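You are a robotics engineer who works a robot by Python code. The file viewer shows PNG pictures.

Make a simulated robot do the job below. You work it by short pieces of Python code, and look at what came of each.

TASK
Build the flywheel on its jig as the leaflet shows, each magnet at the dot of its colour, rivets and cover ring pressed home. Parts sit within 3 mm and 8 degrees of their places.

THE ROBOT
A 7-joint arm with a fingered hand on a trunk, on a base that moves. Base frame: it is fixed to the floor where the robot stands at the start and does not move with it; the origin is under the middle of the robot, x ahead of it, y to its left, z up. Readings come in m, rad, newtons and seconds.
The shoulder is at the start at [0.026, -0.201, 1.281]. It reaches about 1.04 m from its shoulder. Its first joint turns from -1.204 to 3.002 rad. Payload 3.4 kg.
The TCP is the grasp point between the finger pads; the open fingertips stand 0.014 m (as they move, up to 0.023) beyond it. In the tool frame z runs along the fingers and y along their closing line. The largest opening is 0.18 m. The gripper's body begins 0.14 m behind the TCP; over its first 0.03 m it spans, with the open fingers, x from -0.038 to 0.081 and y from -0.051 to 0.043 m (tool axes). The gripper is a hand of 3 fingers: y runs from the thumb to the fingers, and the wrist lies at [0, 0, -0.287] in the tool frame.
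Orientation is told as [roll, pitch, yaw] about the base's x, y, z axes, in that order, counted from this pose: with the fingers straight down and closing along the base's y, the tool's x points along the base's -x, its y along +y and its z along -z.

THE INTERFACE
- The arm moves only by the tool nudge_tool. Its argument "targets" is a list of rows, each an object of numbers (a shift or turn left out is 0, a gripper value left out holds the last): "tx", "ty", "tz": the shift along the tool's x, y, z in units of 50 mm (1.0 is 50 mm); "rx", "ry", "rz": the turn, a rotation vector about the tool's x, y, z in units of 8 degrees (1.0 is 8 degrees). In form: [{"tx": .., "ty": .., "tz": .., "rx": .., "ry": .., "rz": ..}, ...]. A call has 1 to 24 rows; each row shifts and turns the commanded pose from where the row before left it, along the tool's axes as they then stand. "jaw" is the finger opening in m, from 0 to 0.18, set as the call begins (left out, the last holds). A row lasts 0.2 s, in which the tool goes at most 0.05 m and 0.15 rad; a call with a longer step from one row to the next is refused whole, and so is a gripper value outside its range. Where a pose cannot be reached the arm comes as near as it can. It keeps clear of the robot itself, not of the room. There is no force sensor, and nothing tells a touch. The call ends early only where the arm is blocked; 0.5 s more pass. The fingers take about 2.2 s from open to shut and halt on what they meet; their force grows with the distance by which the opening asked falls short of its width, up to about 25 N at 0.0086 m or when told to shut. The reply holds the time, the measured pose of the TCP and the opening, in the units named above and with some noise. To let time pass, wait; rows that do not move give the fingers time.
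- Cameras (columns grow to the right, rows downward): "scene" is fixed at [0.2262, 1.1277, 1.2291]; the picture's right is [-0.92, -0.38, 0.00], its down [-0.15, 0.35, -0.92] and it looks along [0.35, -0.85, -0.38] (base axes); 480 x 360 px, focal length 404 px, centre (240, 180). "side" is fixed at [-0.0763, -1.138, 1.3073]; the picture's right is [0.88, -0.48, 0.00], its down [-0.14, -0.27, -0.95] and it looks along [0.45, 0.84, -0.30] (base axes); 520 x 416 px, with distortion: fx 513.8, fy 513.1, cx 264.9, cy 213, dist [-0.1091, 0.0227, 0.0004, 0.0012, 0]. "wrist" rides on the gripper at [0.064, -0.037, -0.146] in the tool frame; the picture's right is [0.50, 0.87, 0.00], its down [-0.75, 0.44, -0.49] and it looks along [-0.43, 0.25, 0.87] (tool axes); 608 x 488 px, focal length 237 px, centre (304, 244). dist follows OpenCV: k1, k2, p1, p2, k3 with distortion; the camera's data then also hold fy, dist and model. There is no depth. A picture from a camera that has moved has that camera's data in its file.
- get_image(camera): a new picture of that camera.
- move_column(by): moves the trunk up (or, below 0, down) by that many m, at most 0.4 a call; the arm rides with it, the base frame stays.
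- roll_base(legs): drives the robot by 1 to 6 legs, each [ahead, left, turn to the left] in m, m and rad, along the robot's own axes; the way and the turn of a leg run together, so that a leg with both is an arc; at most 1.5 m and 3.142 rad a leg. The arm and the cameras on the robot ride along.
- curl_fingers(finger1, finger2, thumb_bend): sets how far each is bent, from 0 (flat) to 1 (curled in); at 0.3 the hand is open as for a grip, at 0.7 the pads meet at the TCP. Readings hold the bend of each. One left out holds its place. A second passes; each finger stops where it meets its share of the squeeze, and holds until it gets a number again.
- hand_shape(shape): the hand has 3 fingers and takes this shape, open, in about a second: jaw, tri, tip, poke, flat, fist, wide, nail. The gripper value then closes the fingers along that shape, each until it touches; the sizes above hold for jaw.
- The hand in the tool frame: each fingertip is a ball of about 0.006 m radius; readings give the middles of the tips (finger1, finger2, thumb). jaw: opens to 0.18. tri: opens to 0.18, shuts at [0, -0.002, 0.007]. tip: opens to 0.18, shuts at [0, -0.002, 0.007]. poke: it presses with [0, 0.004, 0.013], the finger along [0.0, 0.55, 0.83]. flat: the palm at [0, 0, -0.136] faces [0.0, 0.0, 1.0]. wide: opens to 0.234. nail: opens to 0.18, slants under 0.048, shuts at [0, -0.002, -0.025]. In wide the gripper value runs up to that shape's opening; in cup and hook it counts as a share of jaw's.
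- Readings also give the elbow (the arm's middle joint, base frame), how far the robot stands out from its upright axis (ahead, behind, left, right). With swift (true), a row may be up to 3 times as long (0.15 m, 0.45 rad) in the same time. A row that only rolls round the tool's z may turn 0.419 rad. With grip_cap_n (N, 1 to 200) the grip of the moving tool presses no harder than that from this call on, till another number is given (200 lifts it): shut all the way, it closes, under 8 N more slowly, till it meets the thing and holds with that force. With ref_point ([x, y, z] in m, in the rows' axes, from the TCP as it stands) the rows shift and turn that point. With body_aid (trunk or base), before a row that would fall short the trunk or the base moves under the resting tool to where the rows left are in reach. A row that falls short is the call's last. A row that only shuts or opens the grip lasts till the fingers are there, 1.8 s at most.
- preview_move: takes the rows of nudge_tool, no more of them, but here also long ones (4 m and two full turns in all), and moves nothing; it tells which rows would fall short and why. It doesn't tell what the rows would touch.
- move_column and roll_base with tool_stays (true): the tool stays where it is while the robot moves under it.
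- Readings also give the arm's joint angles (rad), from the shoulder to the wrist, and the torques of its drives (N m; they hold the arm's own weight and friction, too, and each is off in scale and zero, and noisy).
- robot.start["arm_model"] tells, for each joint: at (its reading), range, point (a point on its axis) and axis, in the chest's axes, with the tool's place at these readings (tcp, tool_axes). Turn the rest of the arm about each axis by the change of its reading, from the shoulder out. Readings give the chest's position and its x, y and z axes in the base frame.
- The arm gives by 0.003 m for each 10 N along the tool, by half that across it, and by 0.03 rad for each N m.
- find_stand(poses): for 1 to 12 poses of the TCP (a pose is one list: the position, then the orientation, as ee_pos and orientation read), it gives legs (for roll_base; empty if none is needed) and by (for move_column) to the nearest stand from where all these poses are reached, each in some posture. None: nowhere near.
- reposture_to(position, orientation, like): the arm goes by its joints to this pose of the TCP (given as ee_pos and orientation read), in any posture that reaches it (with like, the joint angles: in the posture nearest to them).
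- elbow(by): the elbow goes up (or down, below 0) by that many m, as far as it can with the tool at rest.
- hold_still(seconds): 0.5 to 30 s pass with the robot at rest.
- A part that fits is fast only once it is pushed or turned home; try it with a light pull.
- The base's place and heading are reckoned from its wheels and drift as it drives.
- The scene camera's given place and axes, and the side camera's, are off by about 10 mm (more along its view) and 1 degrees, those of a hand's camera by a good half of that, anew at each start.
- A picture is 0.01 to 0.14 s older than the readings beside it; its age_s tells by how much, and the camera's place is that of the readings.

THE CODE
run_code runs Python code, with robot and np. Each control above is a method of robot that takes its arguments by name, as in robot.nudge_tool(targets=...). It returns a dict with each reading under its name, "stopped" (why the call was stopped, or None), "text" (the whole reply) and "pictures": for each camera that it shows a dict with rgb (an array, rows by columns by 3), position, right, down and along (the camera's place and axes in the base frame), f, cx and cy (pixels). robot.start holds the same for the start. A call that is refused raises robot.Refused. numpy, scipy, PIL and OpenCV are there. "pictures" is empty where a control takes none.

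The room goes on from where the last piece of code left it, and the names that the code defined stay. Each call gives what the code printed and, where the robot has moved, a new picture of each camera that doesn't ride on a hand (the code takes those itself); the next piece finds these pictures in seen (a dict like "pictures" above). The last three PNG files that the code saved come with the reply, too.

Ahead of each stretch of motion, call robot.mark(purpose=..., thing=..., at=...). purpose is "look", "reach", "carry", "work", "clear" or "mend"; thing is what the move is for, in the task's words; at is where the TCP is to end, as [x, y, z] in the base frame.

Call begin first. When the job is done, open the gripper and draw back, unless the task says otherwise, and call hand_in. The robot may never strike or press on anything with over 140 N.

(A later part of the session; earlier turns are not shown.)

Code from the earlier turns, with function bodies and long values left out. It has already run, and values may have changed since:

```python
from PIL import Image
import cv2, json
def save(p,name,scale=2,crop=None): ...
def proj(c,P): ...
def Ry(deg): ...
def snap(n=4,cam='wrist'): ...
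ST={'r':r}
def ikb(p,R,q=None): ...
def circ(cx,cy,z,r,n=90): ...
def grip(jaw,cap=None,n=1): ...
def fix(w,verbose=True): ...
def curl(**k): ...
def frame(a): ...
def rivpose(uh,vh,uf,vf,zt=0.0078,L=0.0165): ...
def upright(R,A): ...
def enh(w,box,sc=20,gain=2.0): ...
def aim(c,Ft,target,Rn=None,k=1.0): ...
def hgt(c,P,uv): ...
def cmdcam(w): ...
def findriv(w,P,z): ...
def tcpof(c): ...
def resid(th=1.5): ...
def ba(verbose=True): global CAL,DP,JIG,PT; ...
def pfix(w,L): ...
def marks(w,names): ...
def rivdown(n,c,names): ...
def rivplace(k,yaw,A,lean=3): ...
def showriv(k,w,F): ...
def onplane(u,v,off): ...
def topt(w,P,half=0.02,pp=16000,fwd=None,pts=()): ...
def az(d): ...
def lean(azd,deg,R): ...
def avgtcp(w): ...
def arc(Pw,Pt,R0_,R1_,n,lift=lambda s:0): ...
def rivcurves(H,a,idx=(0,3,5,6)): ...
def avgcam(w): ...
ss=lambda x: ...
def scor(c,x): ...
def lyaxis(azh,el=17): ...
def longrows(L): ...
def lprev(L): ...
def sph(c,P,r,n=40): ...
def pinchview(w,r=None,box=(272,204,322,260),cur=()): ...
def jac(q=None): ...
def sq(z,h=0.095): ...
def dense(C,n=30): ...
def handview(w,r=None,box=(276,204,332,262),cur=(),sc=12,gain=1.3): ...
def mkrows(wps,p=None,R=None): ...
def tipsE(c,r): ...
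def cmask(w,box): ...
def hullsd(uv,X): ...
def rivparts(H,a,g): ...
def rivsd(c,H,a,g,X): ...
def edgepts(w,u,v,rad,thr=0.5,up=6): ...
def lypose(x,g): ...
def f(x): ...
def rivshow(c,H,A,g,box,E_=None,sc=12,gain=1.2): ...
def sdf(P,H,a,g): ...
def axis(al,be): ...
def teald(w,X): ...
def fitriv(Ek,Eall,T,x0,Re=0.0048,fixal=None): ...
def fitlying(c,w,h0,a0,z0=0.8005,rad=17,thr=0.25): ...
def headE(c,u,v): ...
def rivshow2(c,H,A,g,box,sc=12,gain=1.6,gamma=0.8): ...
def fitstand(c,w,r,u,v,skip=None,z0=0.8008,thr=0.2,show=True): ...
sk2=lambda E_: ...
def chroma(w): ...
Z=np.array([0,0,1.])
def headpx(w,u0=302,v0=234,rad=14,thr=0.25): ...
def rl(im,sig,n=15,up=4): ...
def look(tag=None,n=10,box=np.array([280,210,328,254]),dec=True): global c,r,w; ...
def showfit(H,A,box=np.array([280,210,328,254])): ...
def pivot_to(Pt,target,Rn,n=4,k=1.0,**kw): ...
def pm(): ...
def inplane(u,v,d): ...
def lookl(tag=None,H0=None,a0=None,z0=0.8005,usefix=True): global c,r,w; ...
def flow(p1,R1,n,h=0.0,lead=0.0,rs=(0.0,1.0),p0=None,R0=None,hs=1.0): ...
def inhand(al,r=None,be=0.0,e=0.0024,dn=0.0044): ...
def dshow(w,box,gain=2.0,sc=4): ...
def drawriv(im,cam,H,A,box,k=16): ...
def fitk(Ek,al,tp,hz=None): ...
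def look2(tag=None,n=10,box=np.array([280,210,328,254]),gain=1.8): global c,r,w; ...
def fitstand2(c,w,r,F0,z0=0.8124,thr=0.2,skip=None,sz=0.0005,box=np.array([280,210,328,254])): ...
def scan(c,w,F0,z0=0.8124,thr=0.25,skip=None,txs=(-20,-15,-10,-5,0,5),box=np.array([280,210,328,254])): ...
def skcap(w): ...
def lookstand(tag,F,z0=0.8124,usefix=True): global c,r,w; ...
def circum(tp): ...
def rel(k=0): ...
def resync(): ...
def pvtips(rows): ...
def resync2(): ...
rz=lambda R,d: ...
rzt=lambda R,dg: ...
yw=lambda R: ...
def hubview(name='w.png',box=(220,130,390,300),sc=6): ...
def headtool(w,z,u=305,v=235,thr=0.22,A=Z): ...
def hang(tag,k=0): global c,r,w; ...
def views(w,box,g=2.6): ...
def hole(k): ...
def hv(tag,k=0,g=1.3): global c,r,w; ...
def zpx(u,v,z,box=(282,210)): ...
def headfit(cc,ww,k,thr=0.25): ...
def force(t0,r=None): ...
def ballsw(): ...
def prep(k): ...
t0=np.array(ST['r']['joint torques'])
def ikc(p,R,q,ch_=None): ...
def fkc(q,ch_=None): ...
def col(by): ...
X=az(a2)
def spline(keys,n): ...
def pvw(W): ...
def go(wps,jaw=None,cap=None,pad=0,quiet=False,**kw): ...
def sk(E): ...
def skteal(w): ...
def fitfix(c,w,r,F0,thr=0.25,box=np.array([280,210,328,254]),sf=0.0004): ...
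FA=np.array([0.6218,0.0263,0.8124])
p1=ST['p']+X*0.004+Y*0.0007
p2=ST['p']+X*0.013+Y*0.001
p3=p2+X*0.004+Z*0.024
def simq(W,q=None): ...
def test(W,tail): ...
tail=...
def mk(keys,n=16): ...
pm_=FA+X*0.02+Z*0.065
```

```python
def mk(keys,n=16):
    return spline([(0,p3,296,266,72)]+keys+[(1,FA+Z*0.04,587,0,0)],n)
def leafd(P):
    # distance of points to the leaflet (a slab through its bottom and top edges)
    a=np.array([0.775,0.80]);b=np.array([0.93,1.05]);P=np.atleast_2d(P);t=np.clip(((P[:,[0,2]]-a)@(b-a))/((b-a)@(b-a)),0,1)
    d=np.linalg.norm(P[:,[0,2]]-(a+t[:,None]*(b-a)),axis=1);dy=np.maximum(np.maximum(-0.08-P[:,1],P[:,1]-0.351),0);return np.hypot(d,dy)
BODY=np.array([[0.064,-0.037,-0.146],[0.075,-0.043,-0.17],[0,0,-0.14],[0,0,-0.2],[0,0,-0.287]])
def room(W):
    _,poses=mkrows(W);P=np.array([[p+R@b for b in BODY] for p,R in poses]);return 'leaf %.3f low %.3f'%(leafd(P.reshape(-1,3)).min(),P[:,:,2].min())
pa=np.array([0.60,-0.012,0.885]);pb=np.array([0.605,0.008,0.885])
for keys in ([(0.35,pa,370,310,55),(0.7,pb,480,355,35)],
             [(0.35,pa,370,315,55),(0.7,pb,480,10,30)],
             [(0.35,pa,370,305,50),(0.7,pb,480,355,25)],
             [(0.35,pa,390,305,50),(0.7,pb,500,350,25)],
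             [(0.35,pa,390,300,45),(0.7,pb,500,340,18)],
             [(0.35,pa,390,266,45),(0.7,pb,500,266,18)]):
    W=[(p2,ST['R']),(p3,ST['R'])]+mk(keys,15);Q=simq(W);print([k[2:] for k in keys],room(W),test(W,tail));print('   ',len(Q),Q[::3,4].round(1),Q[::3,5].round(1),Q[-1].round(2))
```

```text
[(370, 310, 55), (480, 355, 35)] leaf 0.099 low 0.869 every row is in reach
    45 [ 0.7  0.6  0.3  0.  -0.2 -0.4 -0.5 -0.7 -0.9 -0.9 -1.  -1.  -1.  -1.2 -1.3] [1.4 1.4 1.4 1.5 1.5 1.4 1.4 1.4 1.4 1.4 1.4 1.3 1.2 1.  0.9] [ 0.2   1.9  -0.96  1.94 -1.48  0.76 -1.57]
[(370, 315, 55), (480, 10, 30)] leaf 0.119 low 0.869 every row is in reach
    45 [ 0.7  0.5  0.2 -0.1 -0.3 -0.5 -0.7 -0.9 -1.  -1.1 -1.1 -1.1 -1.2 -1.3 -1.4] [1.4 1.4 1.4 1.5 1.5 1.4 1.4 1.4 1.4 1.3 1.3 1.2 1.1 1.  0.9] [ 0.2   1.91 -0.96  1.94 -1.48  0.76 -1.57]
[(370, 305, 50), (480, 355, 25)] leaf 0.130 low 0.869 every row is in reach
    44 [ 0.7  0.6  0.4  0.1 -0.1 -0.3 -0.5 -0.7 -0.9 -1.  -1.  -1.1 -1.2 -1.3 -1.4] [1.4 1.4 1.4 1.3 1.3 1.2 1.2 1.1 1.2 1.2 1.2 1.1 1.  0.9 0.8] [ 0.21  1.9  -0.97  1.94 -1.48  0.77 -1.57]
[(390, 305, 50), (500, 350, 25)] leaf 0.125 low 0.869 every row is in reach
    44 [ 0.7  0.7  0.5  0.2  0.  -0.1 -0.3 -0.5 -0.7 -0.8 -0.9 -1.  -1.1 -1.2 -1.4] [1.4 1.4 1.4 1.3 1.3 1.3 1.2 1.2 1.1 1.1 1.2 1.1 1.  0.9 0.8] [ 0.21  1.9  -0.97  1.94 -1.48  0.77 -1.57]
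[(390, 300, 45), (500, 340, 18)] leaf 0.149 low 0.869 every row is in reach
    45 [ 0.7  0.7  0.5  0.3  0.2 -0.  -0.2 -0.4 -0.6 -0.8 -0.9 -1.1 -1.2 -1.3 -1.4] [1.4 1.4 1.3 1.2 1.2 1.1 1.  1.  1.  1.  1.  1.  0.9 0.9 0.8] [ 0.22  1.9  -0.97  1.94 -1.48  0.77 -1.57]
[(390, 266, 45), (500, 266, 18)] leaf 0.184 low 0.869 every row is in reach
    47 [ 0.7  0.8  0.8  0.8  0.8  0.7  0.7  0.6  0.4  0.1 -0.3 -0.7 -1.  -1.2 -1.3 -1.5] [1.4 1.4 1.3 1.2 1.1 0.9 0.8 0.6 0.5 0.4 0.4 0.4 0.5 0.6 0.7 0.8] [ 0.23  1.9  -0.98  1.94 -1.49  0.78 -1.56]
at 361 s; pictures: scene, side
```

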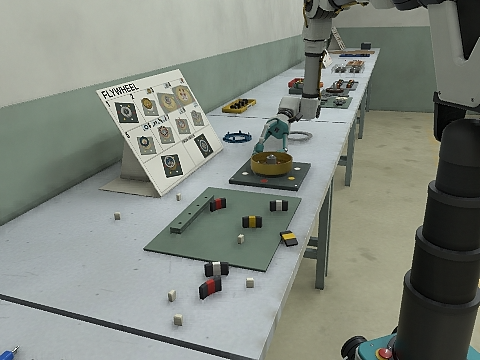

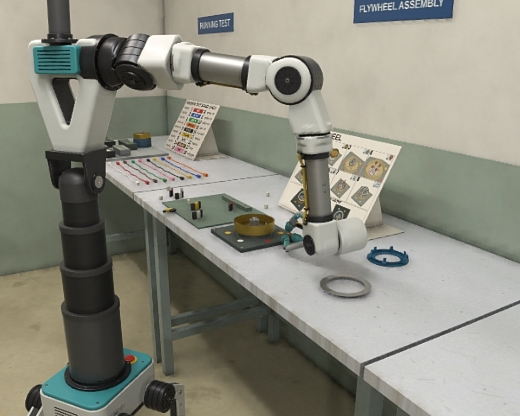

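```python
robot.mark(purpose='clear',thing='rivet',at=list(p3))
go([(p1,None),((p1+p2)/2,None),(p2,None),(p2+X*0.003+Z*0.008,None),(p3,None)])
w=snap(8);r=ST['r'];c=fix(w);u,v=proj(c,FA+Z*0.008)[0];box=np.array([u-30,v-24,u+30,v+24]).astype(int)
Image.fromarray(drawriv(dshow(w,box,1.6,4),c,FA+Z*0.0136,-Z,box,16)).save('a.png')
w148,c148,r148=w,c,r
```

```text
t 362.3 pos [ 0.6211 -0.0005  0.8494] err mm [0.3 0.3 0.1] rot err deg [ 0.07 -0.16 -0.14] w 0.0131 q [ 0.82  1.64 -2.37  1.46  0.69  1.37  1.15] stopped None
fix {'dR0': 48, 'dYf': 38, 'dYn': 20, 'dWn': 48} dp [-0.5 -0.3  1.3 -0.8  0.2  0.4] rd 0.0089 rms 0.22 tcp [0.6207 0.001  0.8491]
at 362 s; pictures: scene, side, a.png
```

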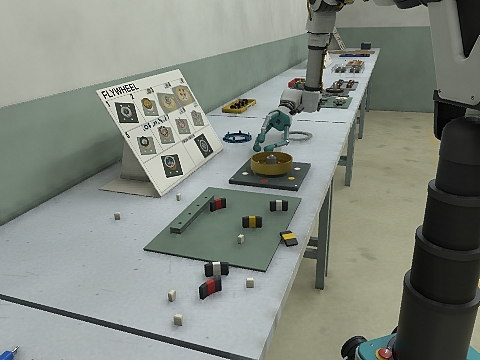

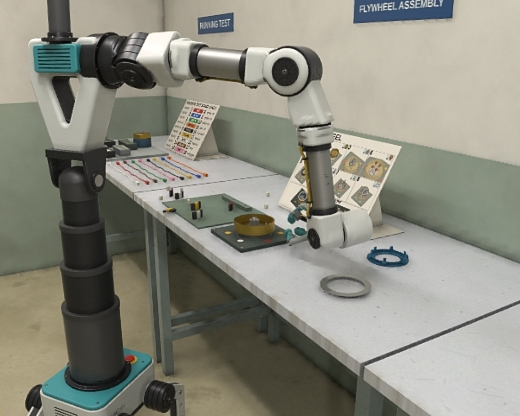

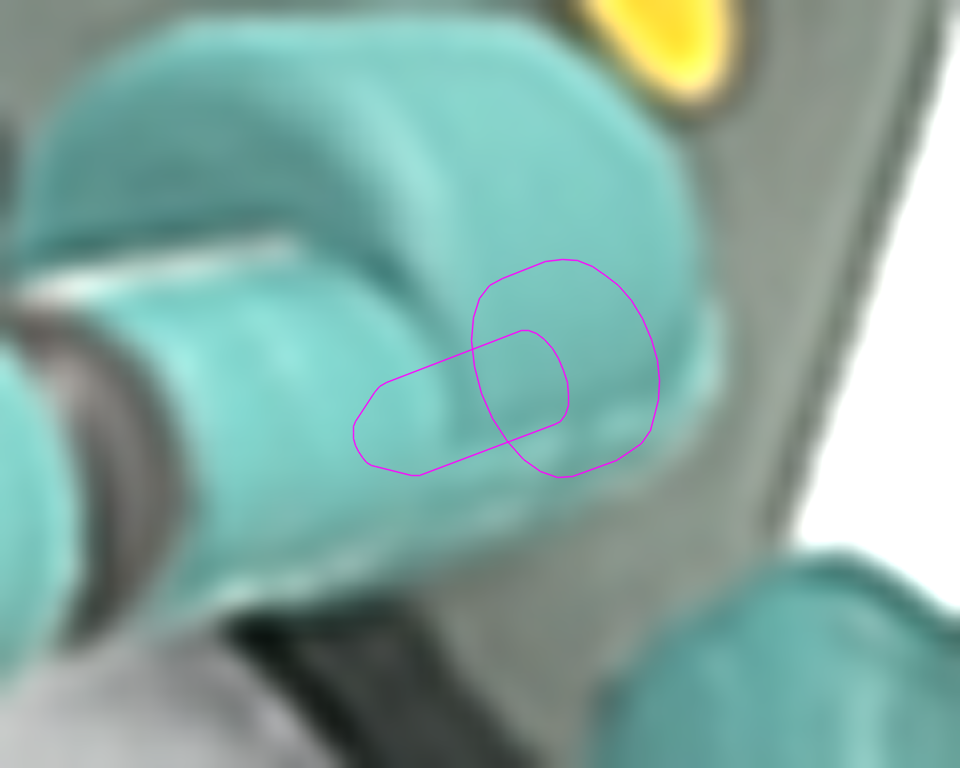

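```python
sd_=snap(12,'side');u,v=proj(scor(sd_) if False else sd_,FA+Z*0.008)[0];print(u,v)
save(sd_,'a.png',14,(int(u)-30,int(v)-25,int(u)+30,int(v)+20))
save(w,'b.png',2)
```

```text
286.04938965766326 231.24552923774107
at 362 s; pictures: a.png, b.png
```

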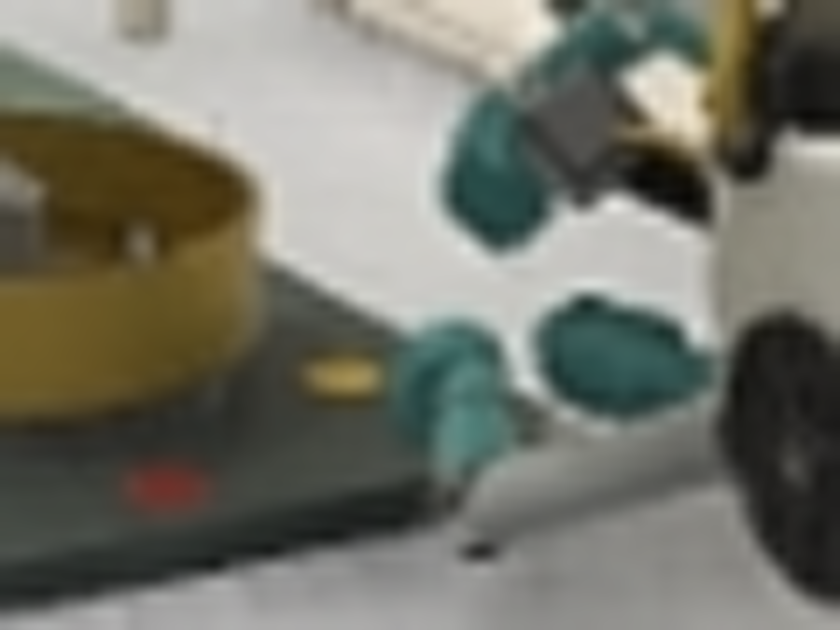

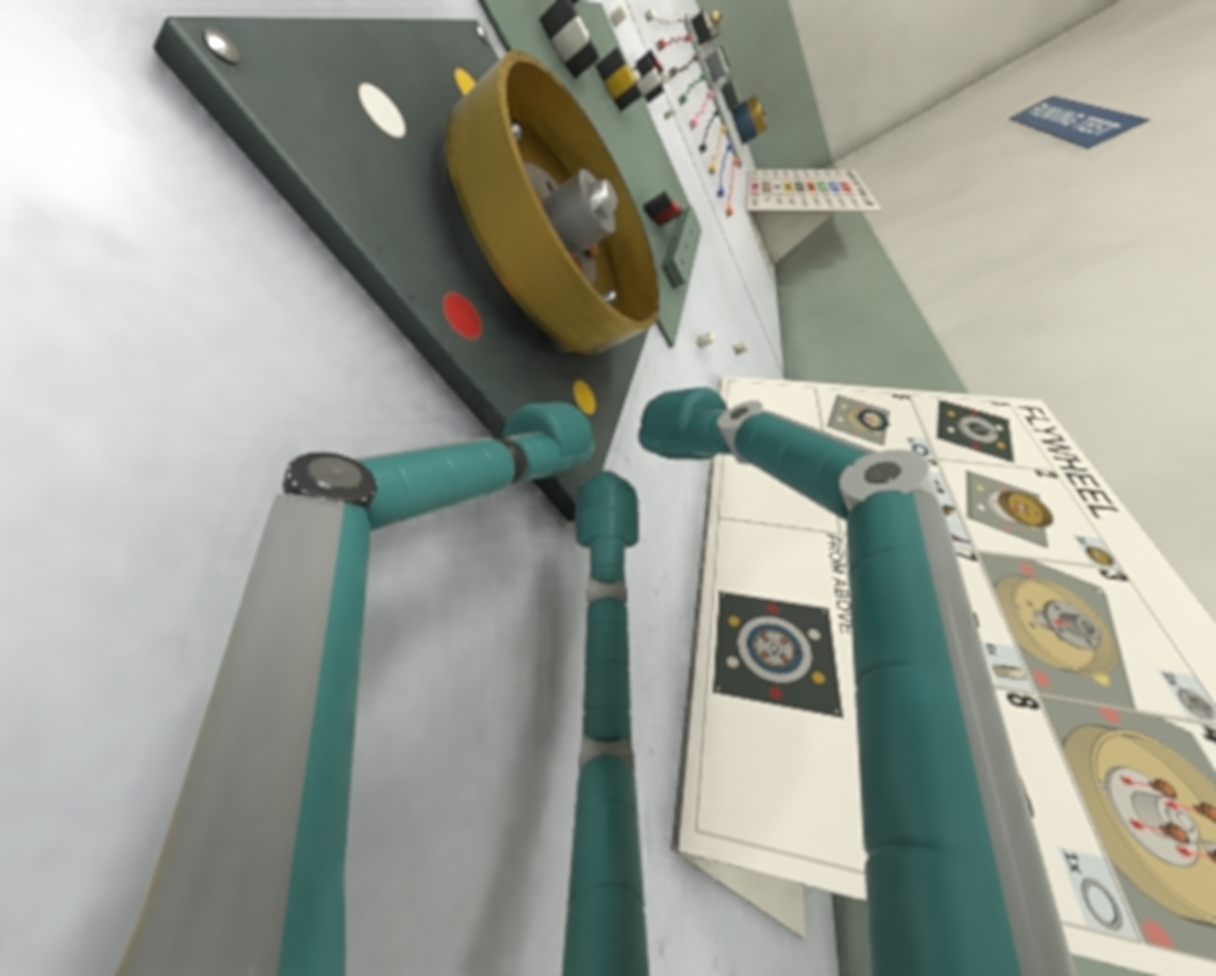

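```python
W=mk([(0.35,pa,390,300,45),(0.7,pb,500,340,18)],42)
print(len(mkrows(W)[0]),room(W))
robot.mark(purpose='reach',thing='rivet',at=list(FA+Z*0.04))
go(W,jaw=0.032,cap=4)
FA2,TT=lookstand('149',FA)
save(w,'b.png',2)
```

```text
54 leaf 0.150 low 0.897
t 374.7 pos [0.6215 0.0269 0.8516] err mm [-0.3  0.6 -0.8] rot err deg [ 0.01 -0.16  0.02] w 0.0305 q [ 0.86  1.82 -1.44  1.95 -1.64  0.97 -1.53] stopped None
fix {'dYf': 48, 'dWf': 30} dp [-0.3  0.8  0.5  0.8  0.4 -0.1] rd 0.0088 rms 0.18 tcp [0.6226 0.0273 0.8512]
foot [0.6221 0.0261 0.8124] rms 0.34 tcp rel [ 0.5  1.3 38.8] tips centre rel [ 1.   1.9 30.8] tip h [30.3 30.5 31.7] [[0.0195, 0.0111, 0.0086], [-0.0186, 0.0106, 0.0083], [0.0013, -0.0219, 0.0071]] [2.84, 13.11, 8.25, 2.34, 0.82, 0.01, -0.08]
at 375 s; pictures: scene, side, a.png, b.png
```

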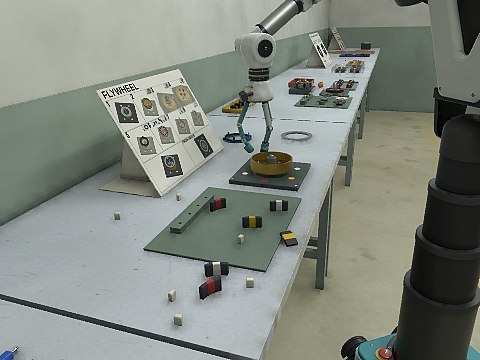

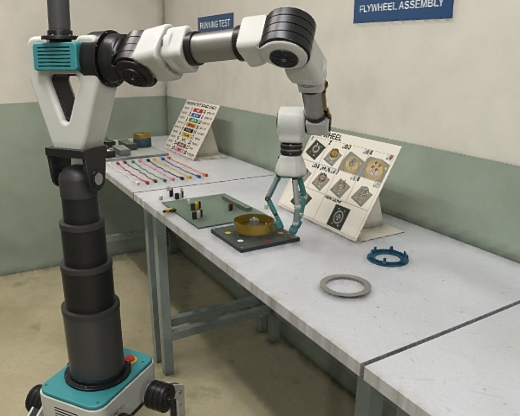

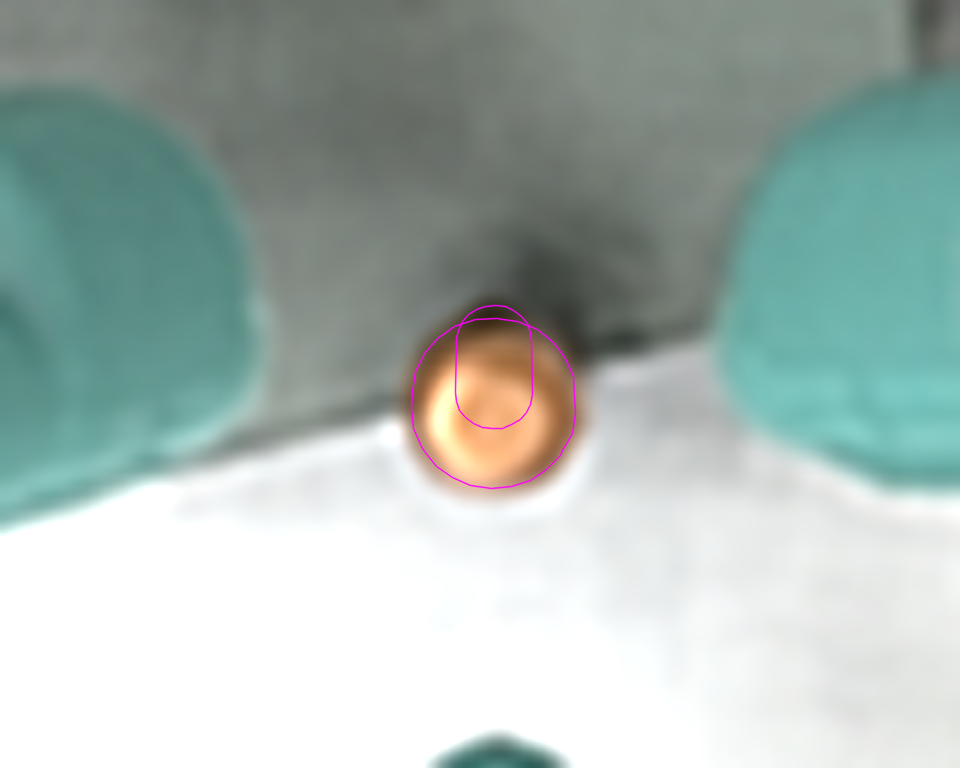

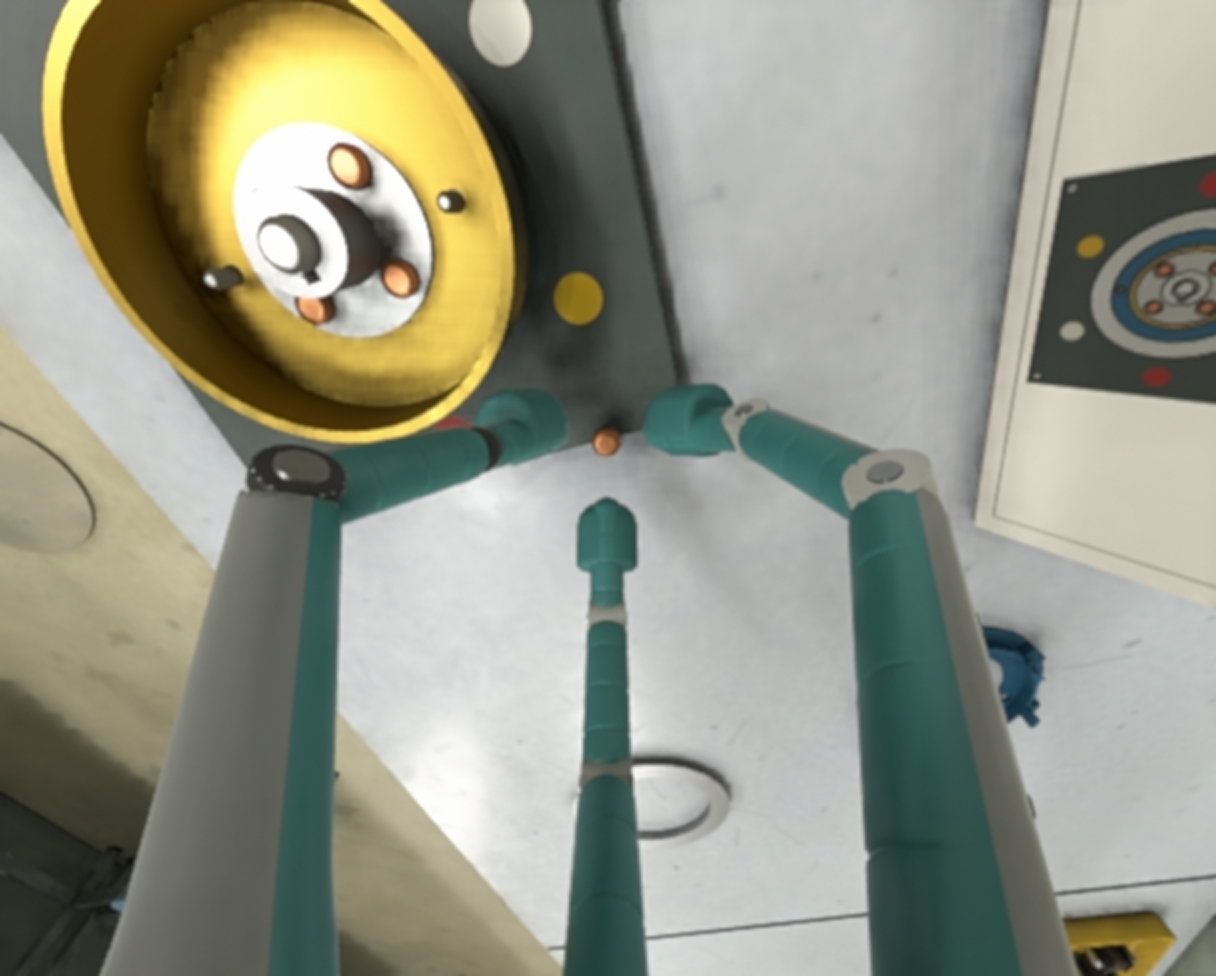

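```python
FA=FA2.copy()
tgt=aim(c,np.array([0,0,0.0075]),FA+Z*0.0133)
robot.mark(purpose='reach',thing='rivet',at=list(tgt))
go([(ST['p']+(tgt-ST['p'])*np.array([1,1,0.3]),None),(ST['p']+(tgt-ST['p'])*np.array([1,1,0.7]),None),(tgt,None)],jaw=0.018,cap=4)
FA2,TT=lookstand('150',FA);print((circum(TT)[:2]-FA2[:2])*1000,circum(TT)[2])
```

```text
t 375.9 pos [0.6223 0.0243 0.834 ] err mm [ 1.1 -0.7 -0.4] rot err deg [-0.   -0.    0.02] w 0.0185 q [ 0.85  1.81 -1.46  1.94 -1.65  0.95 -1.52] stopped None
fix {'dYf': 48, 'dWf': 20} dp [ 0.6  0.3 -0.1  0.2 -0.6 -0.1] rd 0.0088 rms 0.19 tcp [0.622  0.026  0.8342]
foot [0.6216 0.0256 0.8124] rms 0.31 tcp rel [ 0.5  0.4 21.8] tips centre rel [ 0.8  0.4 15. ] tip h [14.7 15.1 15. ] [[0.0132, 0.0076, 0.0071], [-0.0132, 0.0076, 0.0067], [0.0007, -0.0145, 0.0068]] [3.3, 13.01, 8.27, 2.21, 0.61, -0.08, -0.01]
[0.8061 0.0184] 0.0149952127500295
at 376 s; pictures: scene, side, a.png
```

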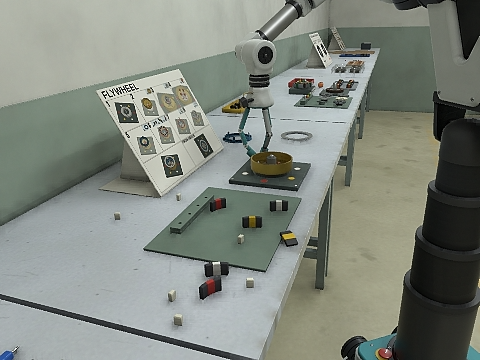

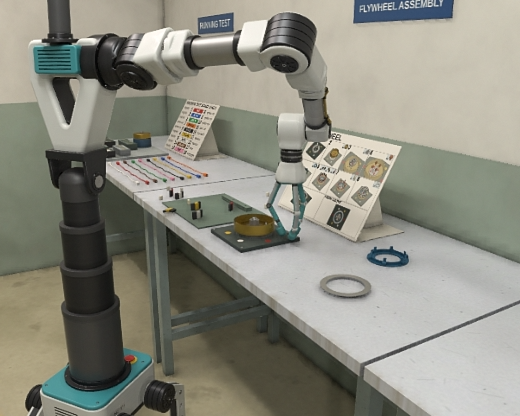

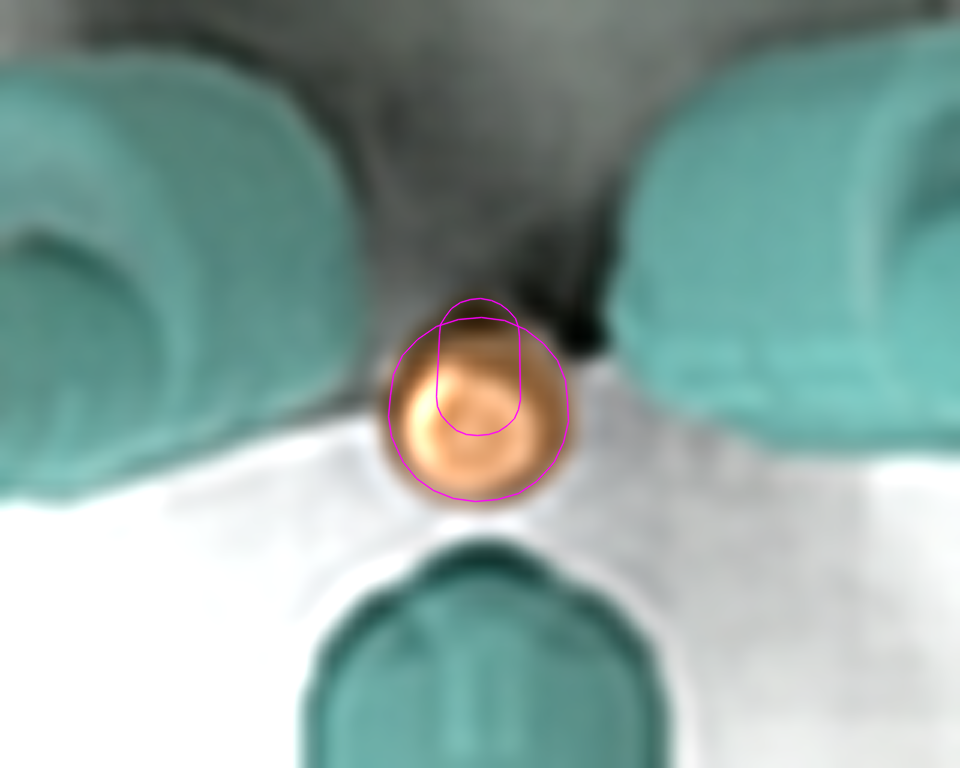

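```python
FA=FA2.copy()
go([(ST['p']+np.array([-0.0006,-0.0002,-0.0020]),None)])
FA2,TT=lookstand('151',FA);print((circum(TT)[:2]-FA2[:2])*1000,circum(TT)[2])
```

```text
t 376.5 pos [0.6213 0.0243 0.8318] err mm [ 0.7 -0.5 -0.6] rot err deg [-0.08 -0.08  0.02] w 0.0185 q [ 0.85  1.8  -1.46  1.94 -1.66  0.94 -1.52] stopped None
fix {'dYf': 48, 'dWf': 19} dp [-0.5  0.1  0.  -0.   0.5 -0.2] rd 0.0088 rms 0.20 tcp [0.6223 0.0263 0.8316]
foot [0.6216 0.0257 0.8124] rms 0.39 tcp rel [ 0.7  0.6 19.2] tips centre rel [ 1.   0.6 12.4] tip h [12.1 12.5 12.4] [[0.0132, 0.0076, 0.0071], [-0.0132, 0.0076, 0.0067], [0.0007, -0.0145, 0.0068]] [3.02, 12.23, 7.93, 2.21, 0.63, -0.07, -0.02]
[1.0507 0.2955] 0.01499572434160258
at 376 s; pictures: scene, side, a.png
```

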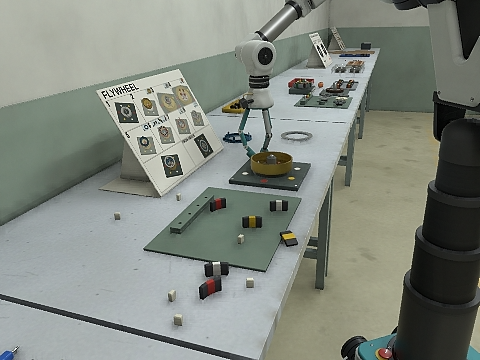

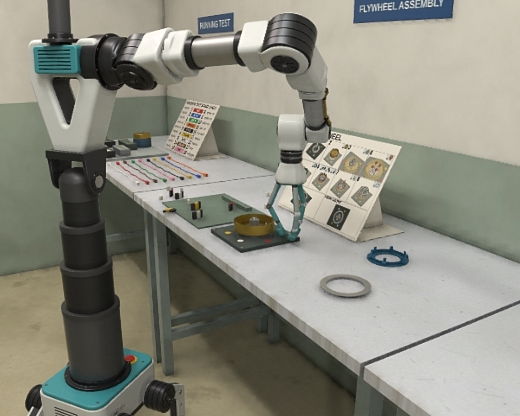

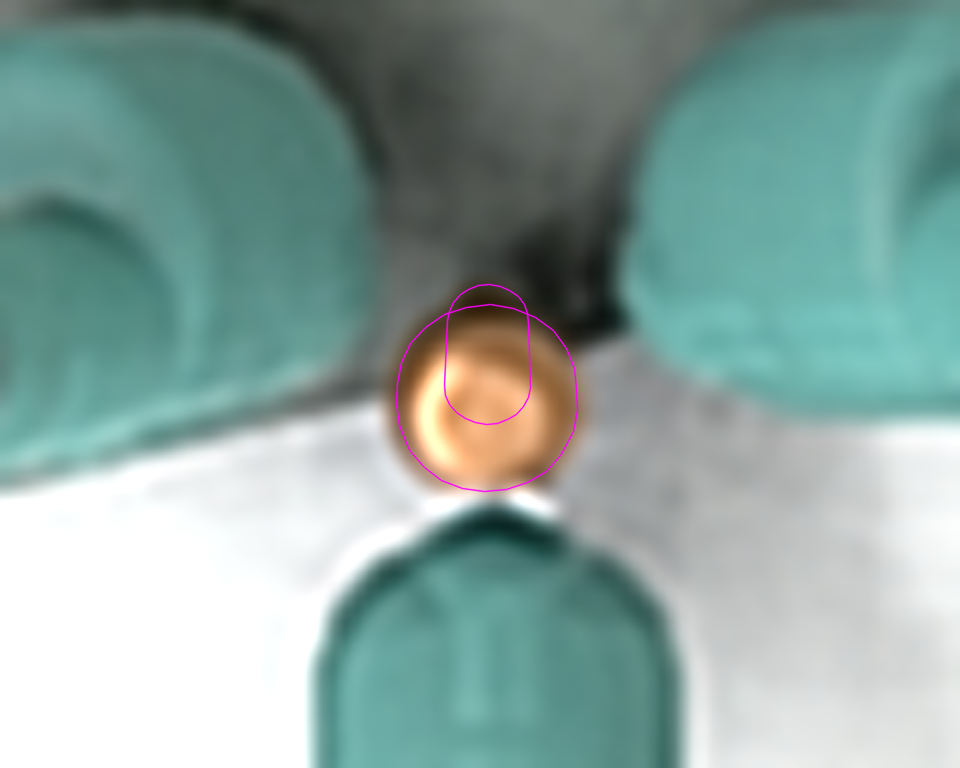

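```python
go([(ST['p']+np.array([-0.0009,-0.0003,0.0010]),None)])
FA2,TT=lookstand('152',FA);off=(circum(TT)[:2]-FA2[:2])*1000;hh=(TT[:,2].mean()-0.8124)*1000;print(off,hh)
if np.linalg.norm(off)<0.9 and 12.2<hh<14.5:
    grip(0,4)
    w=snap(12);r=ST['r'];c=fix(w);w153,c153,r153=w,c,r
    box=np.array([282,210,330,254]);d=dshow(w,box,1.3);Image.fromarray(np.hstack([d,drawriv(d,c,FA+Z*0.0136,-Z,box)])).save('b.png')
    print((ballsw()-FA)*1000)
```

```text
t 377.1 pos [0.6214 0.0259 0.8337] err mm [1.7 1.4 0.3] rot err deg [-0.08 -0.08  0.02] w 0.0185 q [ 0.85  1.8  -1.46  1.94 -1.66  0.94 -1.52] stopped None
fix {'dYf': 48, 'dWf': 20} dp [-0.4  0.1  0.2  0.1  0.4 -0. ] rd 0.0088 rms 0.20 tcp [0.621  0.0266 0.8324]
foot [0.6216 0.0257 0.8124] rms 0.27 tcp rel [-0.6  0.9 20. ] tips centre rel [-0.3  0.9 13.1] tip h [12.9 13.3 13.1] [[0.0132, 0.0076, 0.0071], [-0.0132, 0.0076, 0.0067], [0.0007, -0.0145, 0.0068]] [3.08, 12.74, 8.55, 2.56, 0.6, 0.11, -0.05]
[-0.2467  0.5356] 13.088518013573358
t 378.1 pos [0.6214 0.026  0.8337] err mm [1.7 1.5 0.3] rot err deg [-0.08 -0.08  0.02] w 0.0086 q [ 0.85  1.8  -1.46  1.94 -1.66  0.94 -1.52] stopped None
tips [[0.0098, 0.0062, 0.0073], [-0.0082, 0.0045, 0.0073], [-0.0003, -0.0091, 0.0074]] [0.68, 0.68, 0.68]
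fix {'dYf': 48, 'dWf': 20} dp [-0.4  0.2  0.2  0.1  0.5 -0. ] rd 0.0088 rms 0.19 tcp [0.6209 0.0268 0.8323]
[[10.5799  4.0747 12.6484]
 [-2.9634 -7.8993 12.6441]
 [-7.494   7.1593 12.5081]]
at 378 s; pictures: scene, side, a.png, b.png
```

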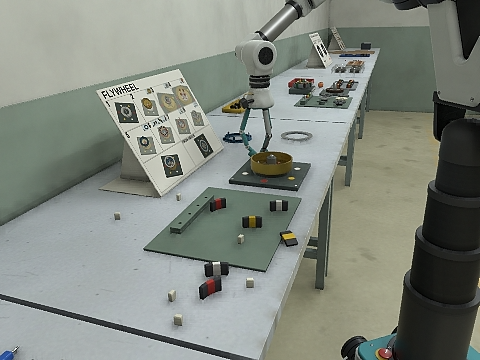

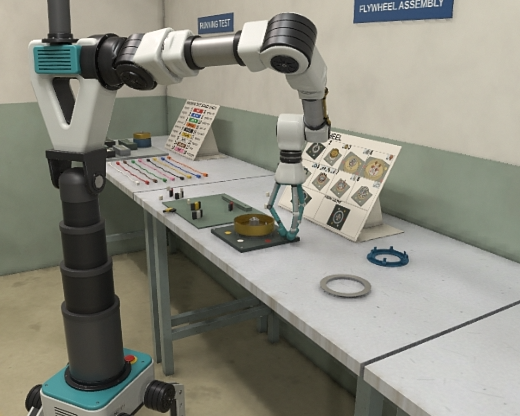

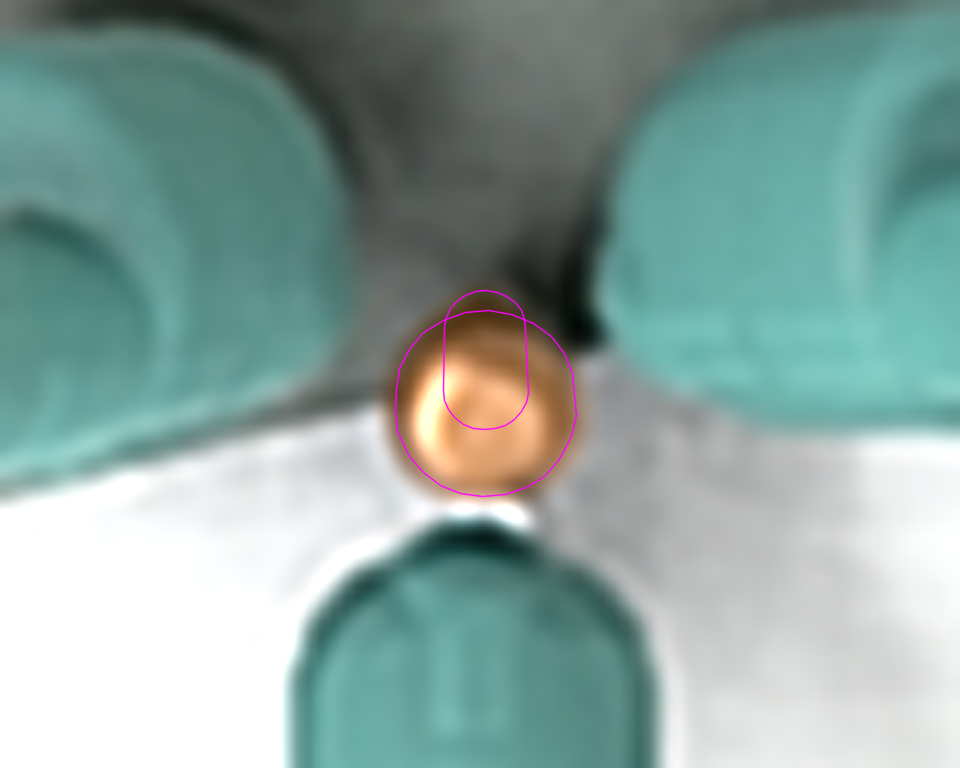

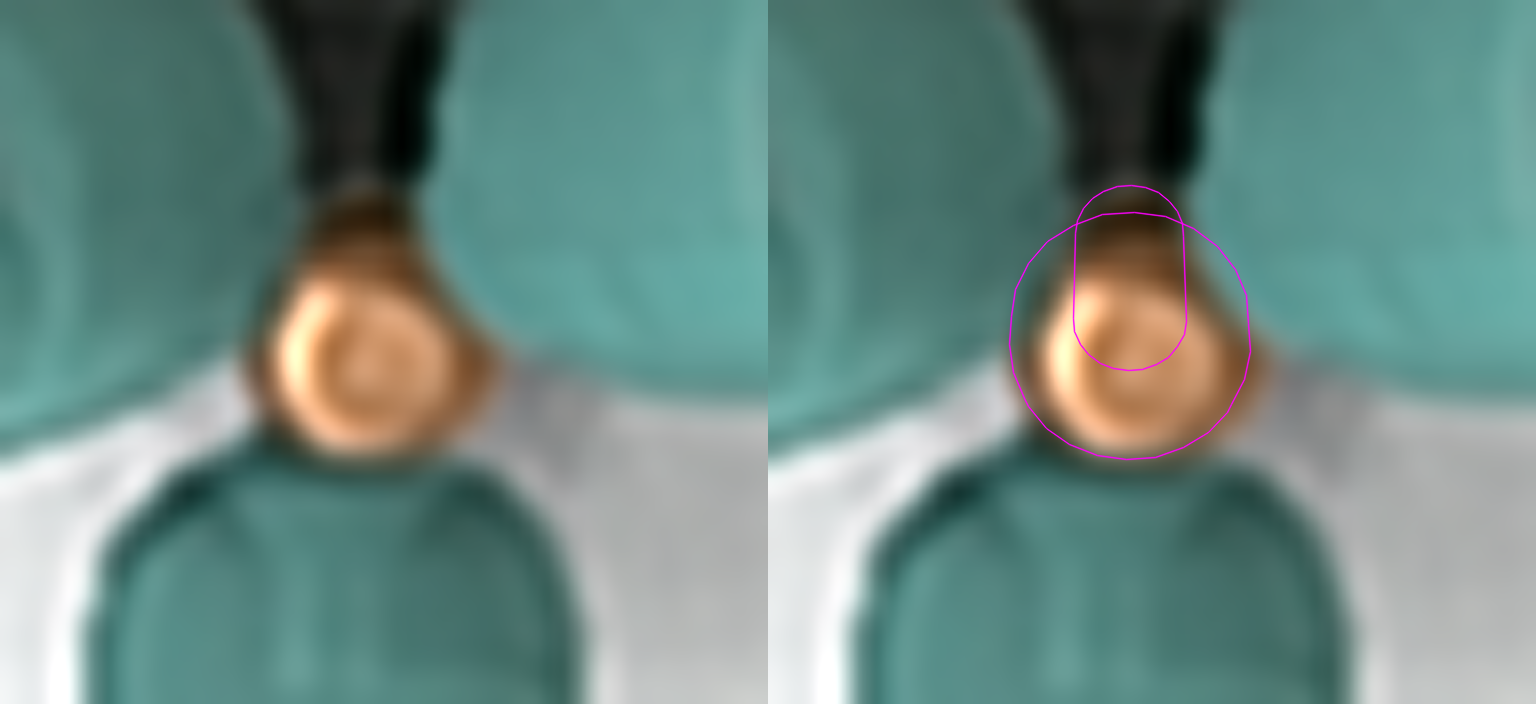

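```python
Ft=c['Rt'].T@(FA-c['tcp']);print('foot in tool',Ft*1000,circum(np.array(r['fingertips']))*1000)
H1=hole(1)+np.array([-0.0003,0.0007,0]);print(H1,np.linalg.norm(H1[:2]-JIG[:2]))
tgt=aim(c,Ft,H1+Z*0.020,Ry(227))
pA=ST['p'].copy();top_=0.892
W=[(pA+Z*0.006,None),(pA+Z*0.018,None),(pA+Z*0.035,None)]
P0=pA+Z*0.035
for s in np.linspace(0,1,8)[1:]:
    p=P0+(tgt-P0)*ss(s);p[2]=P0[2]+(top_-P0[2])*min(1,np.sin(min(s*2.6,np.pi/2)))
    W.append((p,Ry(227)))
W+=[(np.r_[tgt[:2],(top_+tgt[2])/2],None),(tgt,None)]
print(np.array([w_[0] for w_ in W]).round(3))
robot.mark(purpose='carry',thing='rivet',at=list(tgt))
go(W)
def hv2(tag,Hh_):
    global w,c,r
    w=snap(14);r=ST['r'];c=fix(w);globals()['w%s'%tag]=w;globals()['c%s'%tag]=c;globals()['r%s'%tag]=r
    F=c['tcp']+c['Rt']@Ft;TT=ballsw();print('foot rel hole',((F-Hh_)*1000).round(1),'ball R',(np.linalg.norm(TT[:,:2]-JIG[:2]-[0.0001,-0.0005],axis=1)*1000).round(1),r['fingertips'],'F',force(t0))
    box=np.array([282,205,330,249]);d=dshow(w,box,1.15);im=drawriv(d,c,F+Z*0.0136,-Z,box)
    cv2.polylines(im,[((proj(c,circ(*Hh_,0.0029))-box[:2])*16).astype(np.int32)],True,(255,255,0),1,cv2.LINE_AA)
    Image.fromarray(np.hstack([d,im])).save('a.png')
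t0=ST['r']['joint torques'];hv2('154',H1);save(w,'b.png',4,(200,120,410,300))
```

```text
foot in tool [-0.4069  1.2299 19.9446] [ 1.2223  0.8788 10.0942]
[0.5404 0.1277 0.831 ] 0.021582635337168515
[[0.62  0.025 0.839]
 [0.62  0.025 0.851]
 [0.62  0.025 0.868]
 [0.615 0.03  0.877]
 [0.604 0.045 0.884]
 [0.588 0.065 0.89 ]
 [0.571 0.086 0.892]
 [0.555 0.106 0.892]
 [0.543 0.121 0.892]
 [0.539 0.127 0.892]
 [0.539 0.127 0.882]
 [0.539 0.127 0.872]]
t 381.1 pos [0.5383 0.1265 0.8713] err mm [-0.3 -0.1 -0.7] rot err deg [-0.08 -0.08  0.02] w 0.0068 q [ 0.83  1.69 -1.29  2.25 -1.82  1.16 -1.08] stopped None
fix {'dWf': 48, 'dR1': 48, 'dYn': 42} dp [-0.1  0.6  0.9  0.6  0.2 -0.7] rd 0.0088 rms 0.15 tcp [0.5396 0.1278 0.8708]
foot rel hole [-0.2 -1.1 19.8] ball R [18.  20.4 30.5] [[0.0092, 0.007, 0.0083], [-0.0098, 0.005, 0.007], [0.0001, -0.0078, 0.0064]] F [-0. -0. -0.]
at 381 s; pictures: scene, side, a.png, b.png
```

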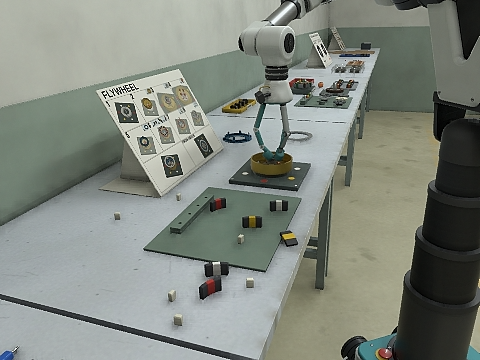

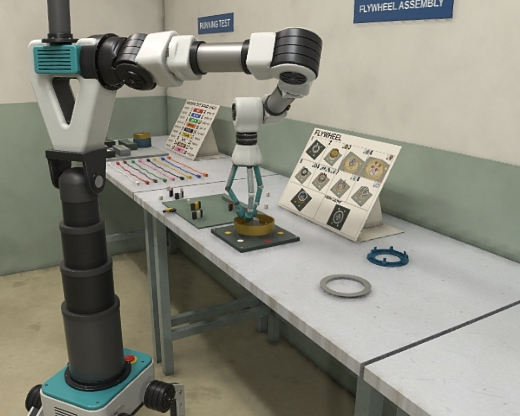

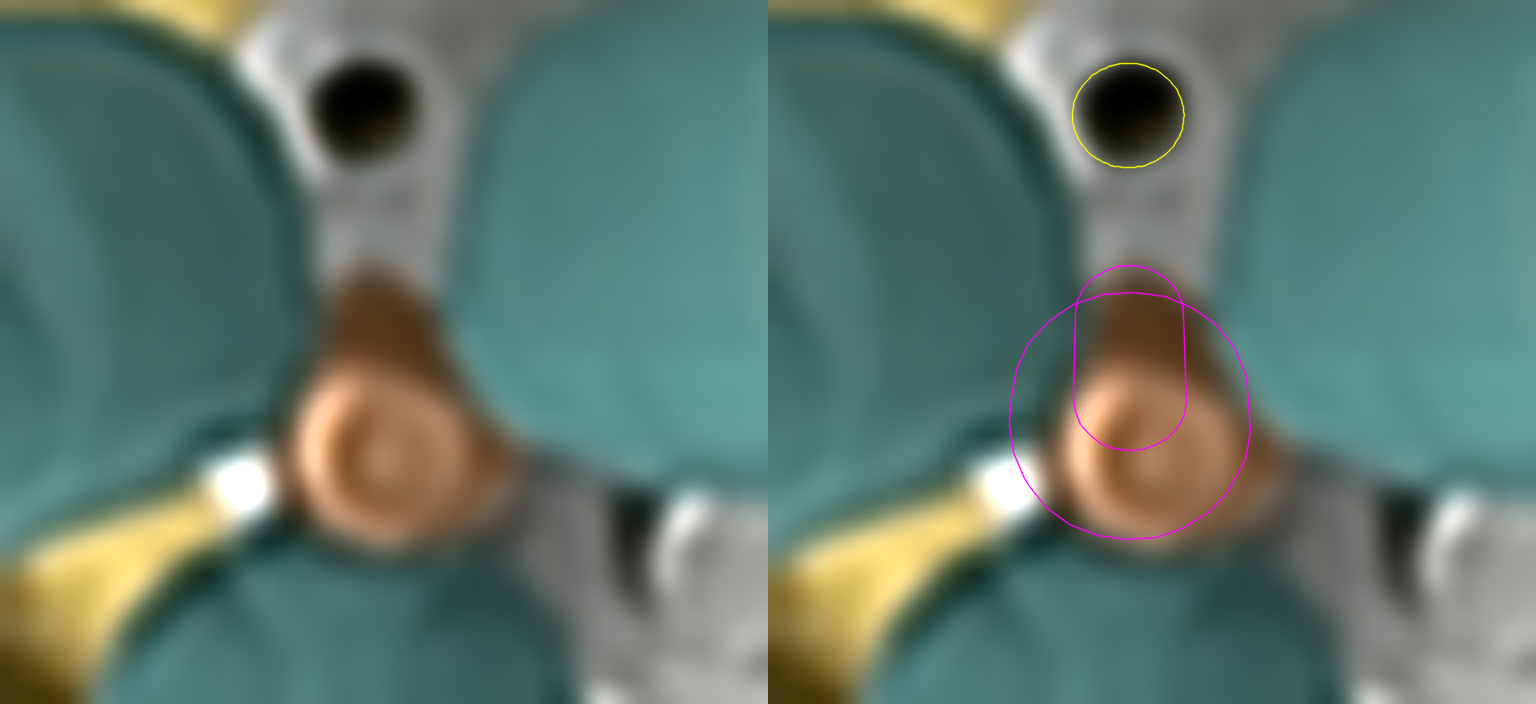

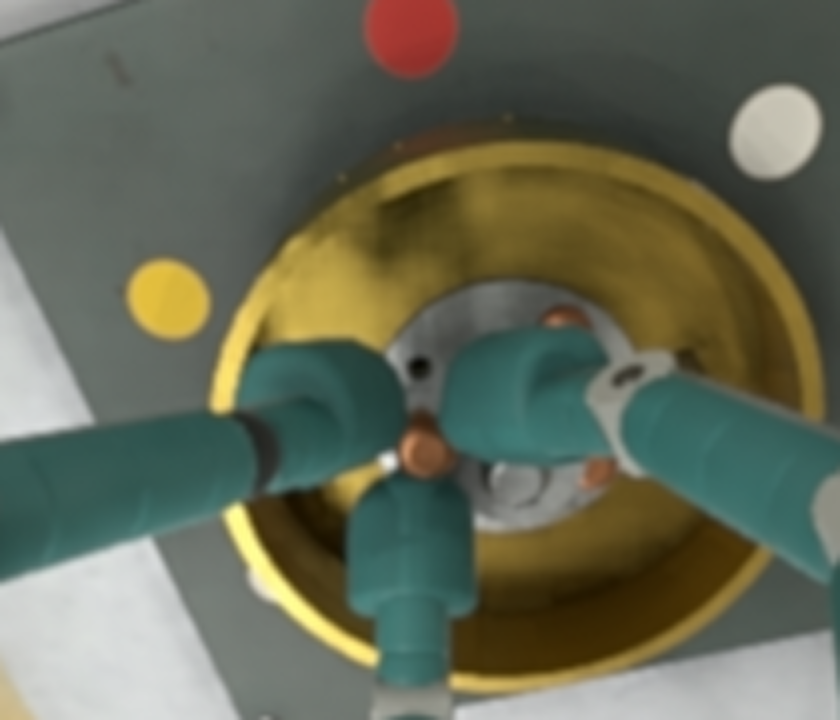

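```python
Ft=Ft+np.array([0.5,0.87,0])*0.0004
tgt=aim(c,Ft,H1+Z*0.0025+az(120)*0.0005)
robot.mark(purpose='carry',thing='rivet',at=list(tgt))
pA=ST['p'].copy()
go([(np.r_[tgt[:2],pA[2]-0.002],None),(np.r_[tgt[:2],pA[2]-0.008],None),(np.r_[tgt[:2],pA[2]-0.014],None),(tgt,None)])
hv2('155',H1)
```

```text
t 382.3 pos [0.5383 0.1292 0.8538] err mm [ 0.1  1.  -0.9] rot err deg [-0.08 -0.08  0.02] w 0.0072 q [ 0.81  1.66 -1.3   2.23 -1.85  1.14 -1.06] stopped None
fix {'dWf': 48, 'dR1': 48, 'dYn': 45} dp [-0.1  1.6 -0.1  1.6 -0.2 -0.8] rd 0.0088 rms 0.15 tcp [0.5388 0.1295 0.8538]
foot rel hole [-0.6  0.5  2.8] ball R [21.  19.8 32.2] [[0.0097, 0.006, 0.0071], [-0.0084, 0.0063, 0.0066], [0.0001, -0.0078, 0.0064]] F [-0.1 -0.1 -0. ]
at 382 s; pictures: scene, side, a.png
```

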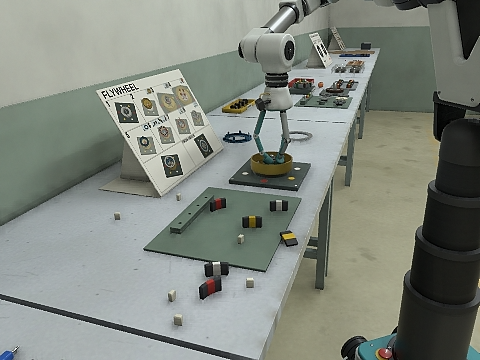

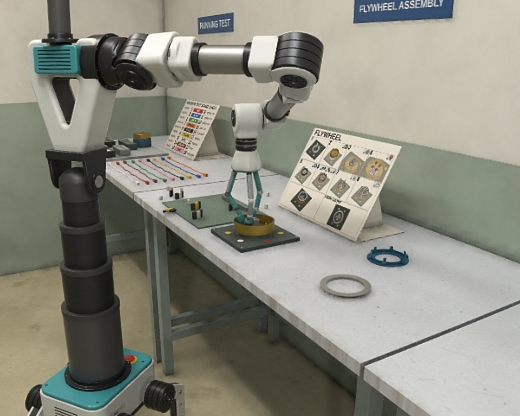

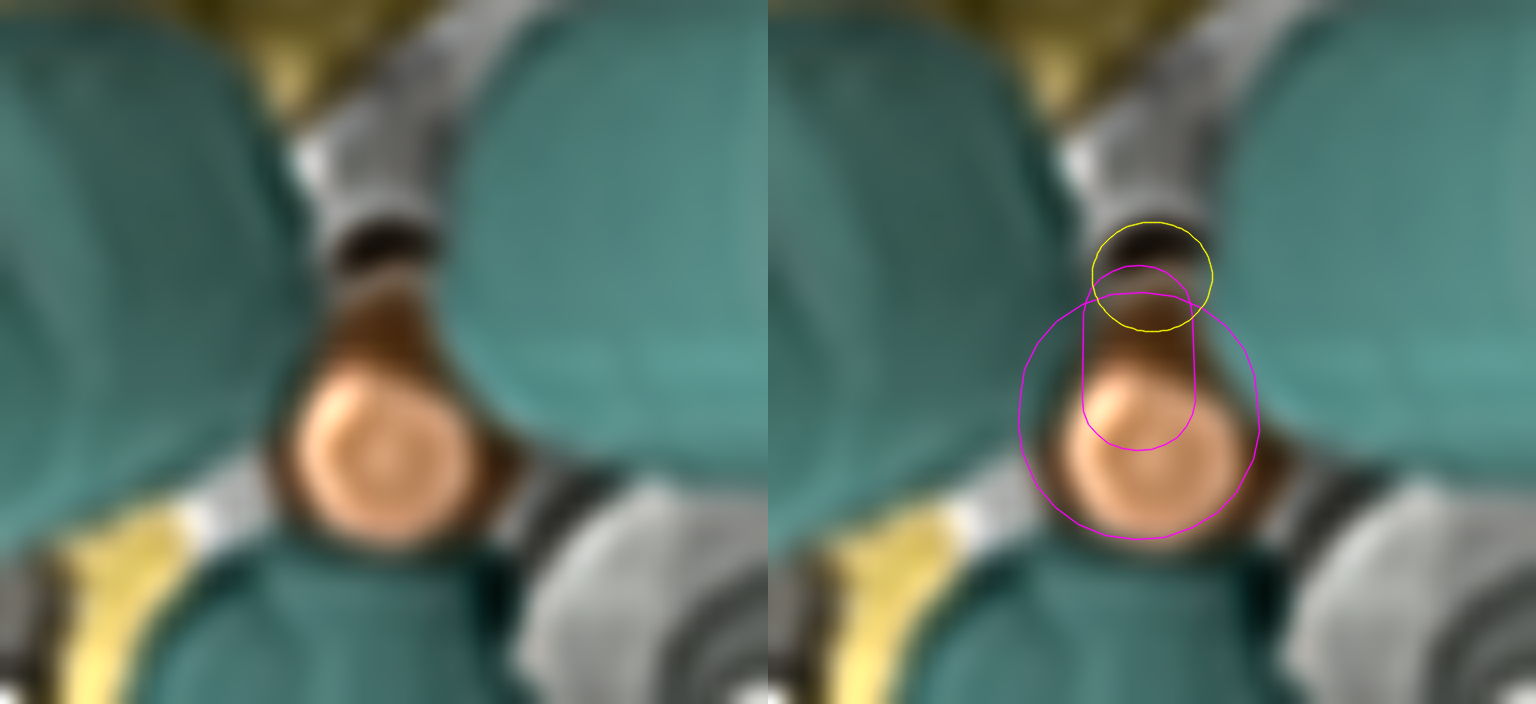

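```python
pA=ST['p'].copy();d_=np.array([0.0003,-0.0003,0])
robot.mark(purpose='carry',thing='rivet',at=list(pA+d_-Z*0.0075))
go([(pA+d_-Z*0.0025,None),(pA+d_-Z*0.005,None),(pA+d_-Z*0.0075,None)])
hv2('156',H1)
```

```text
t 383.4 pos [0.5378 0.1286 0.8473] err mm [-0.7  0.7  0.1] rot err deg [ 0.   -0.    0.02] w 0.0072 q [ 0.8   1.65 -1.31  2.22 -1.87  1.13 -1.05] stopped None
fix {'dWf': 48, 'dR1': 48, 'dYn': 44} dp [ 0.1  1.  -0.3  1.4 -0.1 -0.1] rd 0.0088 rms 0.15 tcp [0.539  0.1295 0.8459]
foot rel hole [-0.4  0.5 -5. ] ball R [20.9 19.6 32. ] [[0.0097, 0.006, 0.0071], [-0.0084, 0.0063, 0.0066], [0.0001, -0.0078, 0.0064]] F [-0.1  0.1 -0.8]
at 383 s; pictures: scene, side, a.png
```

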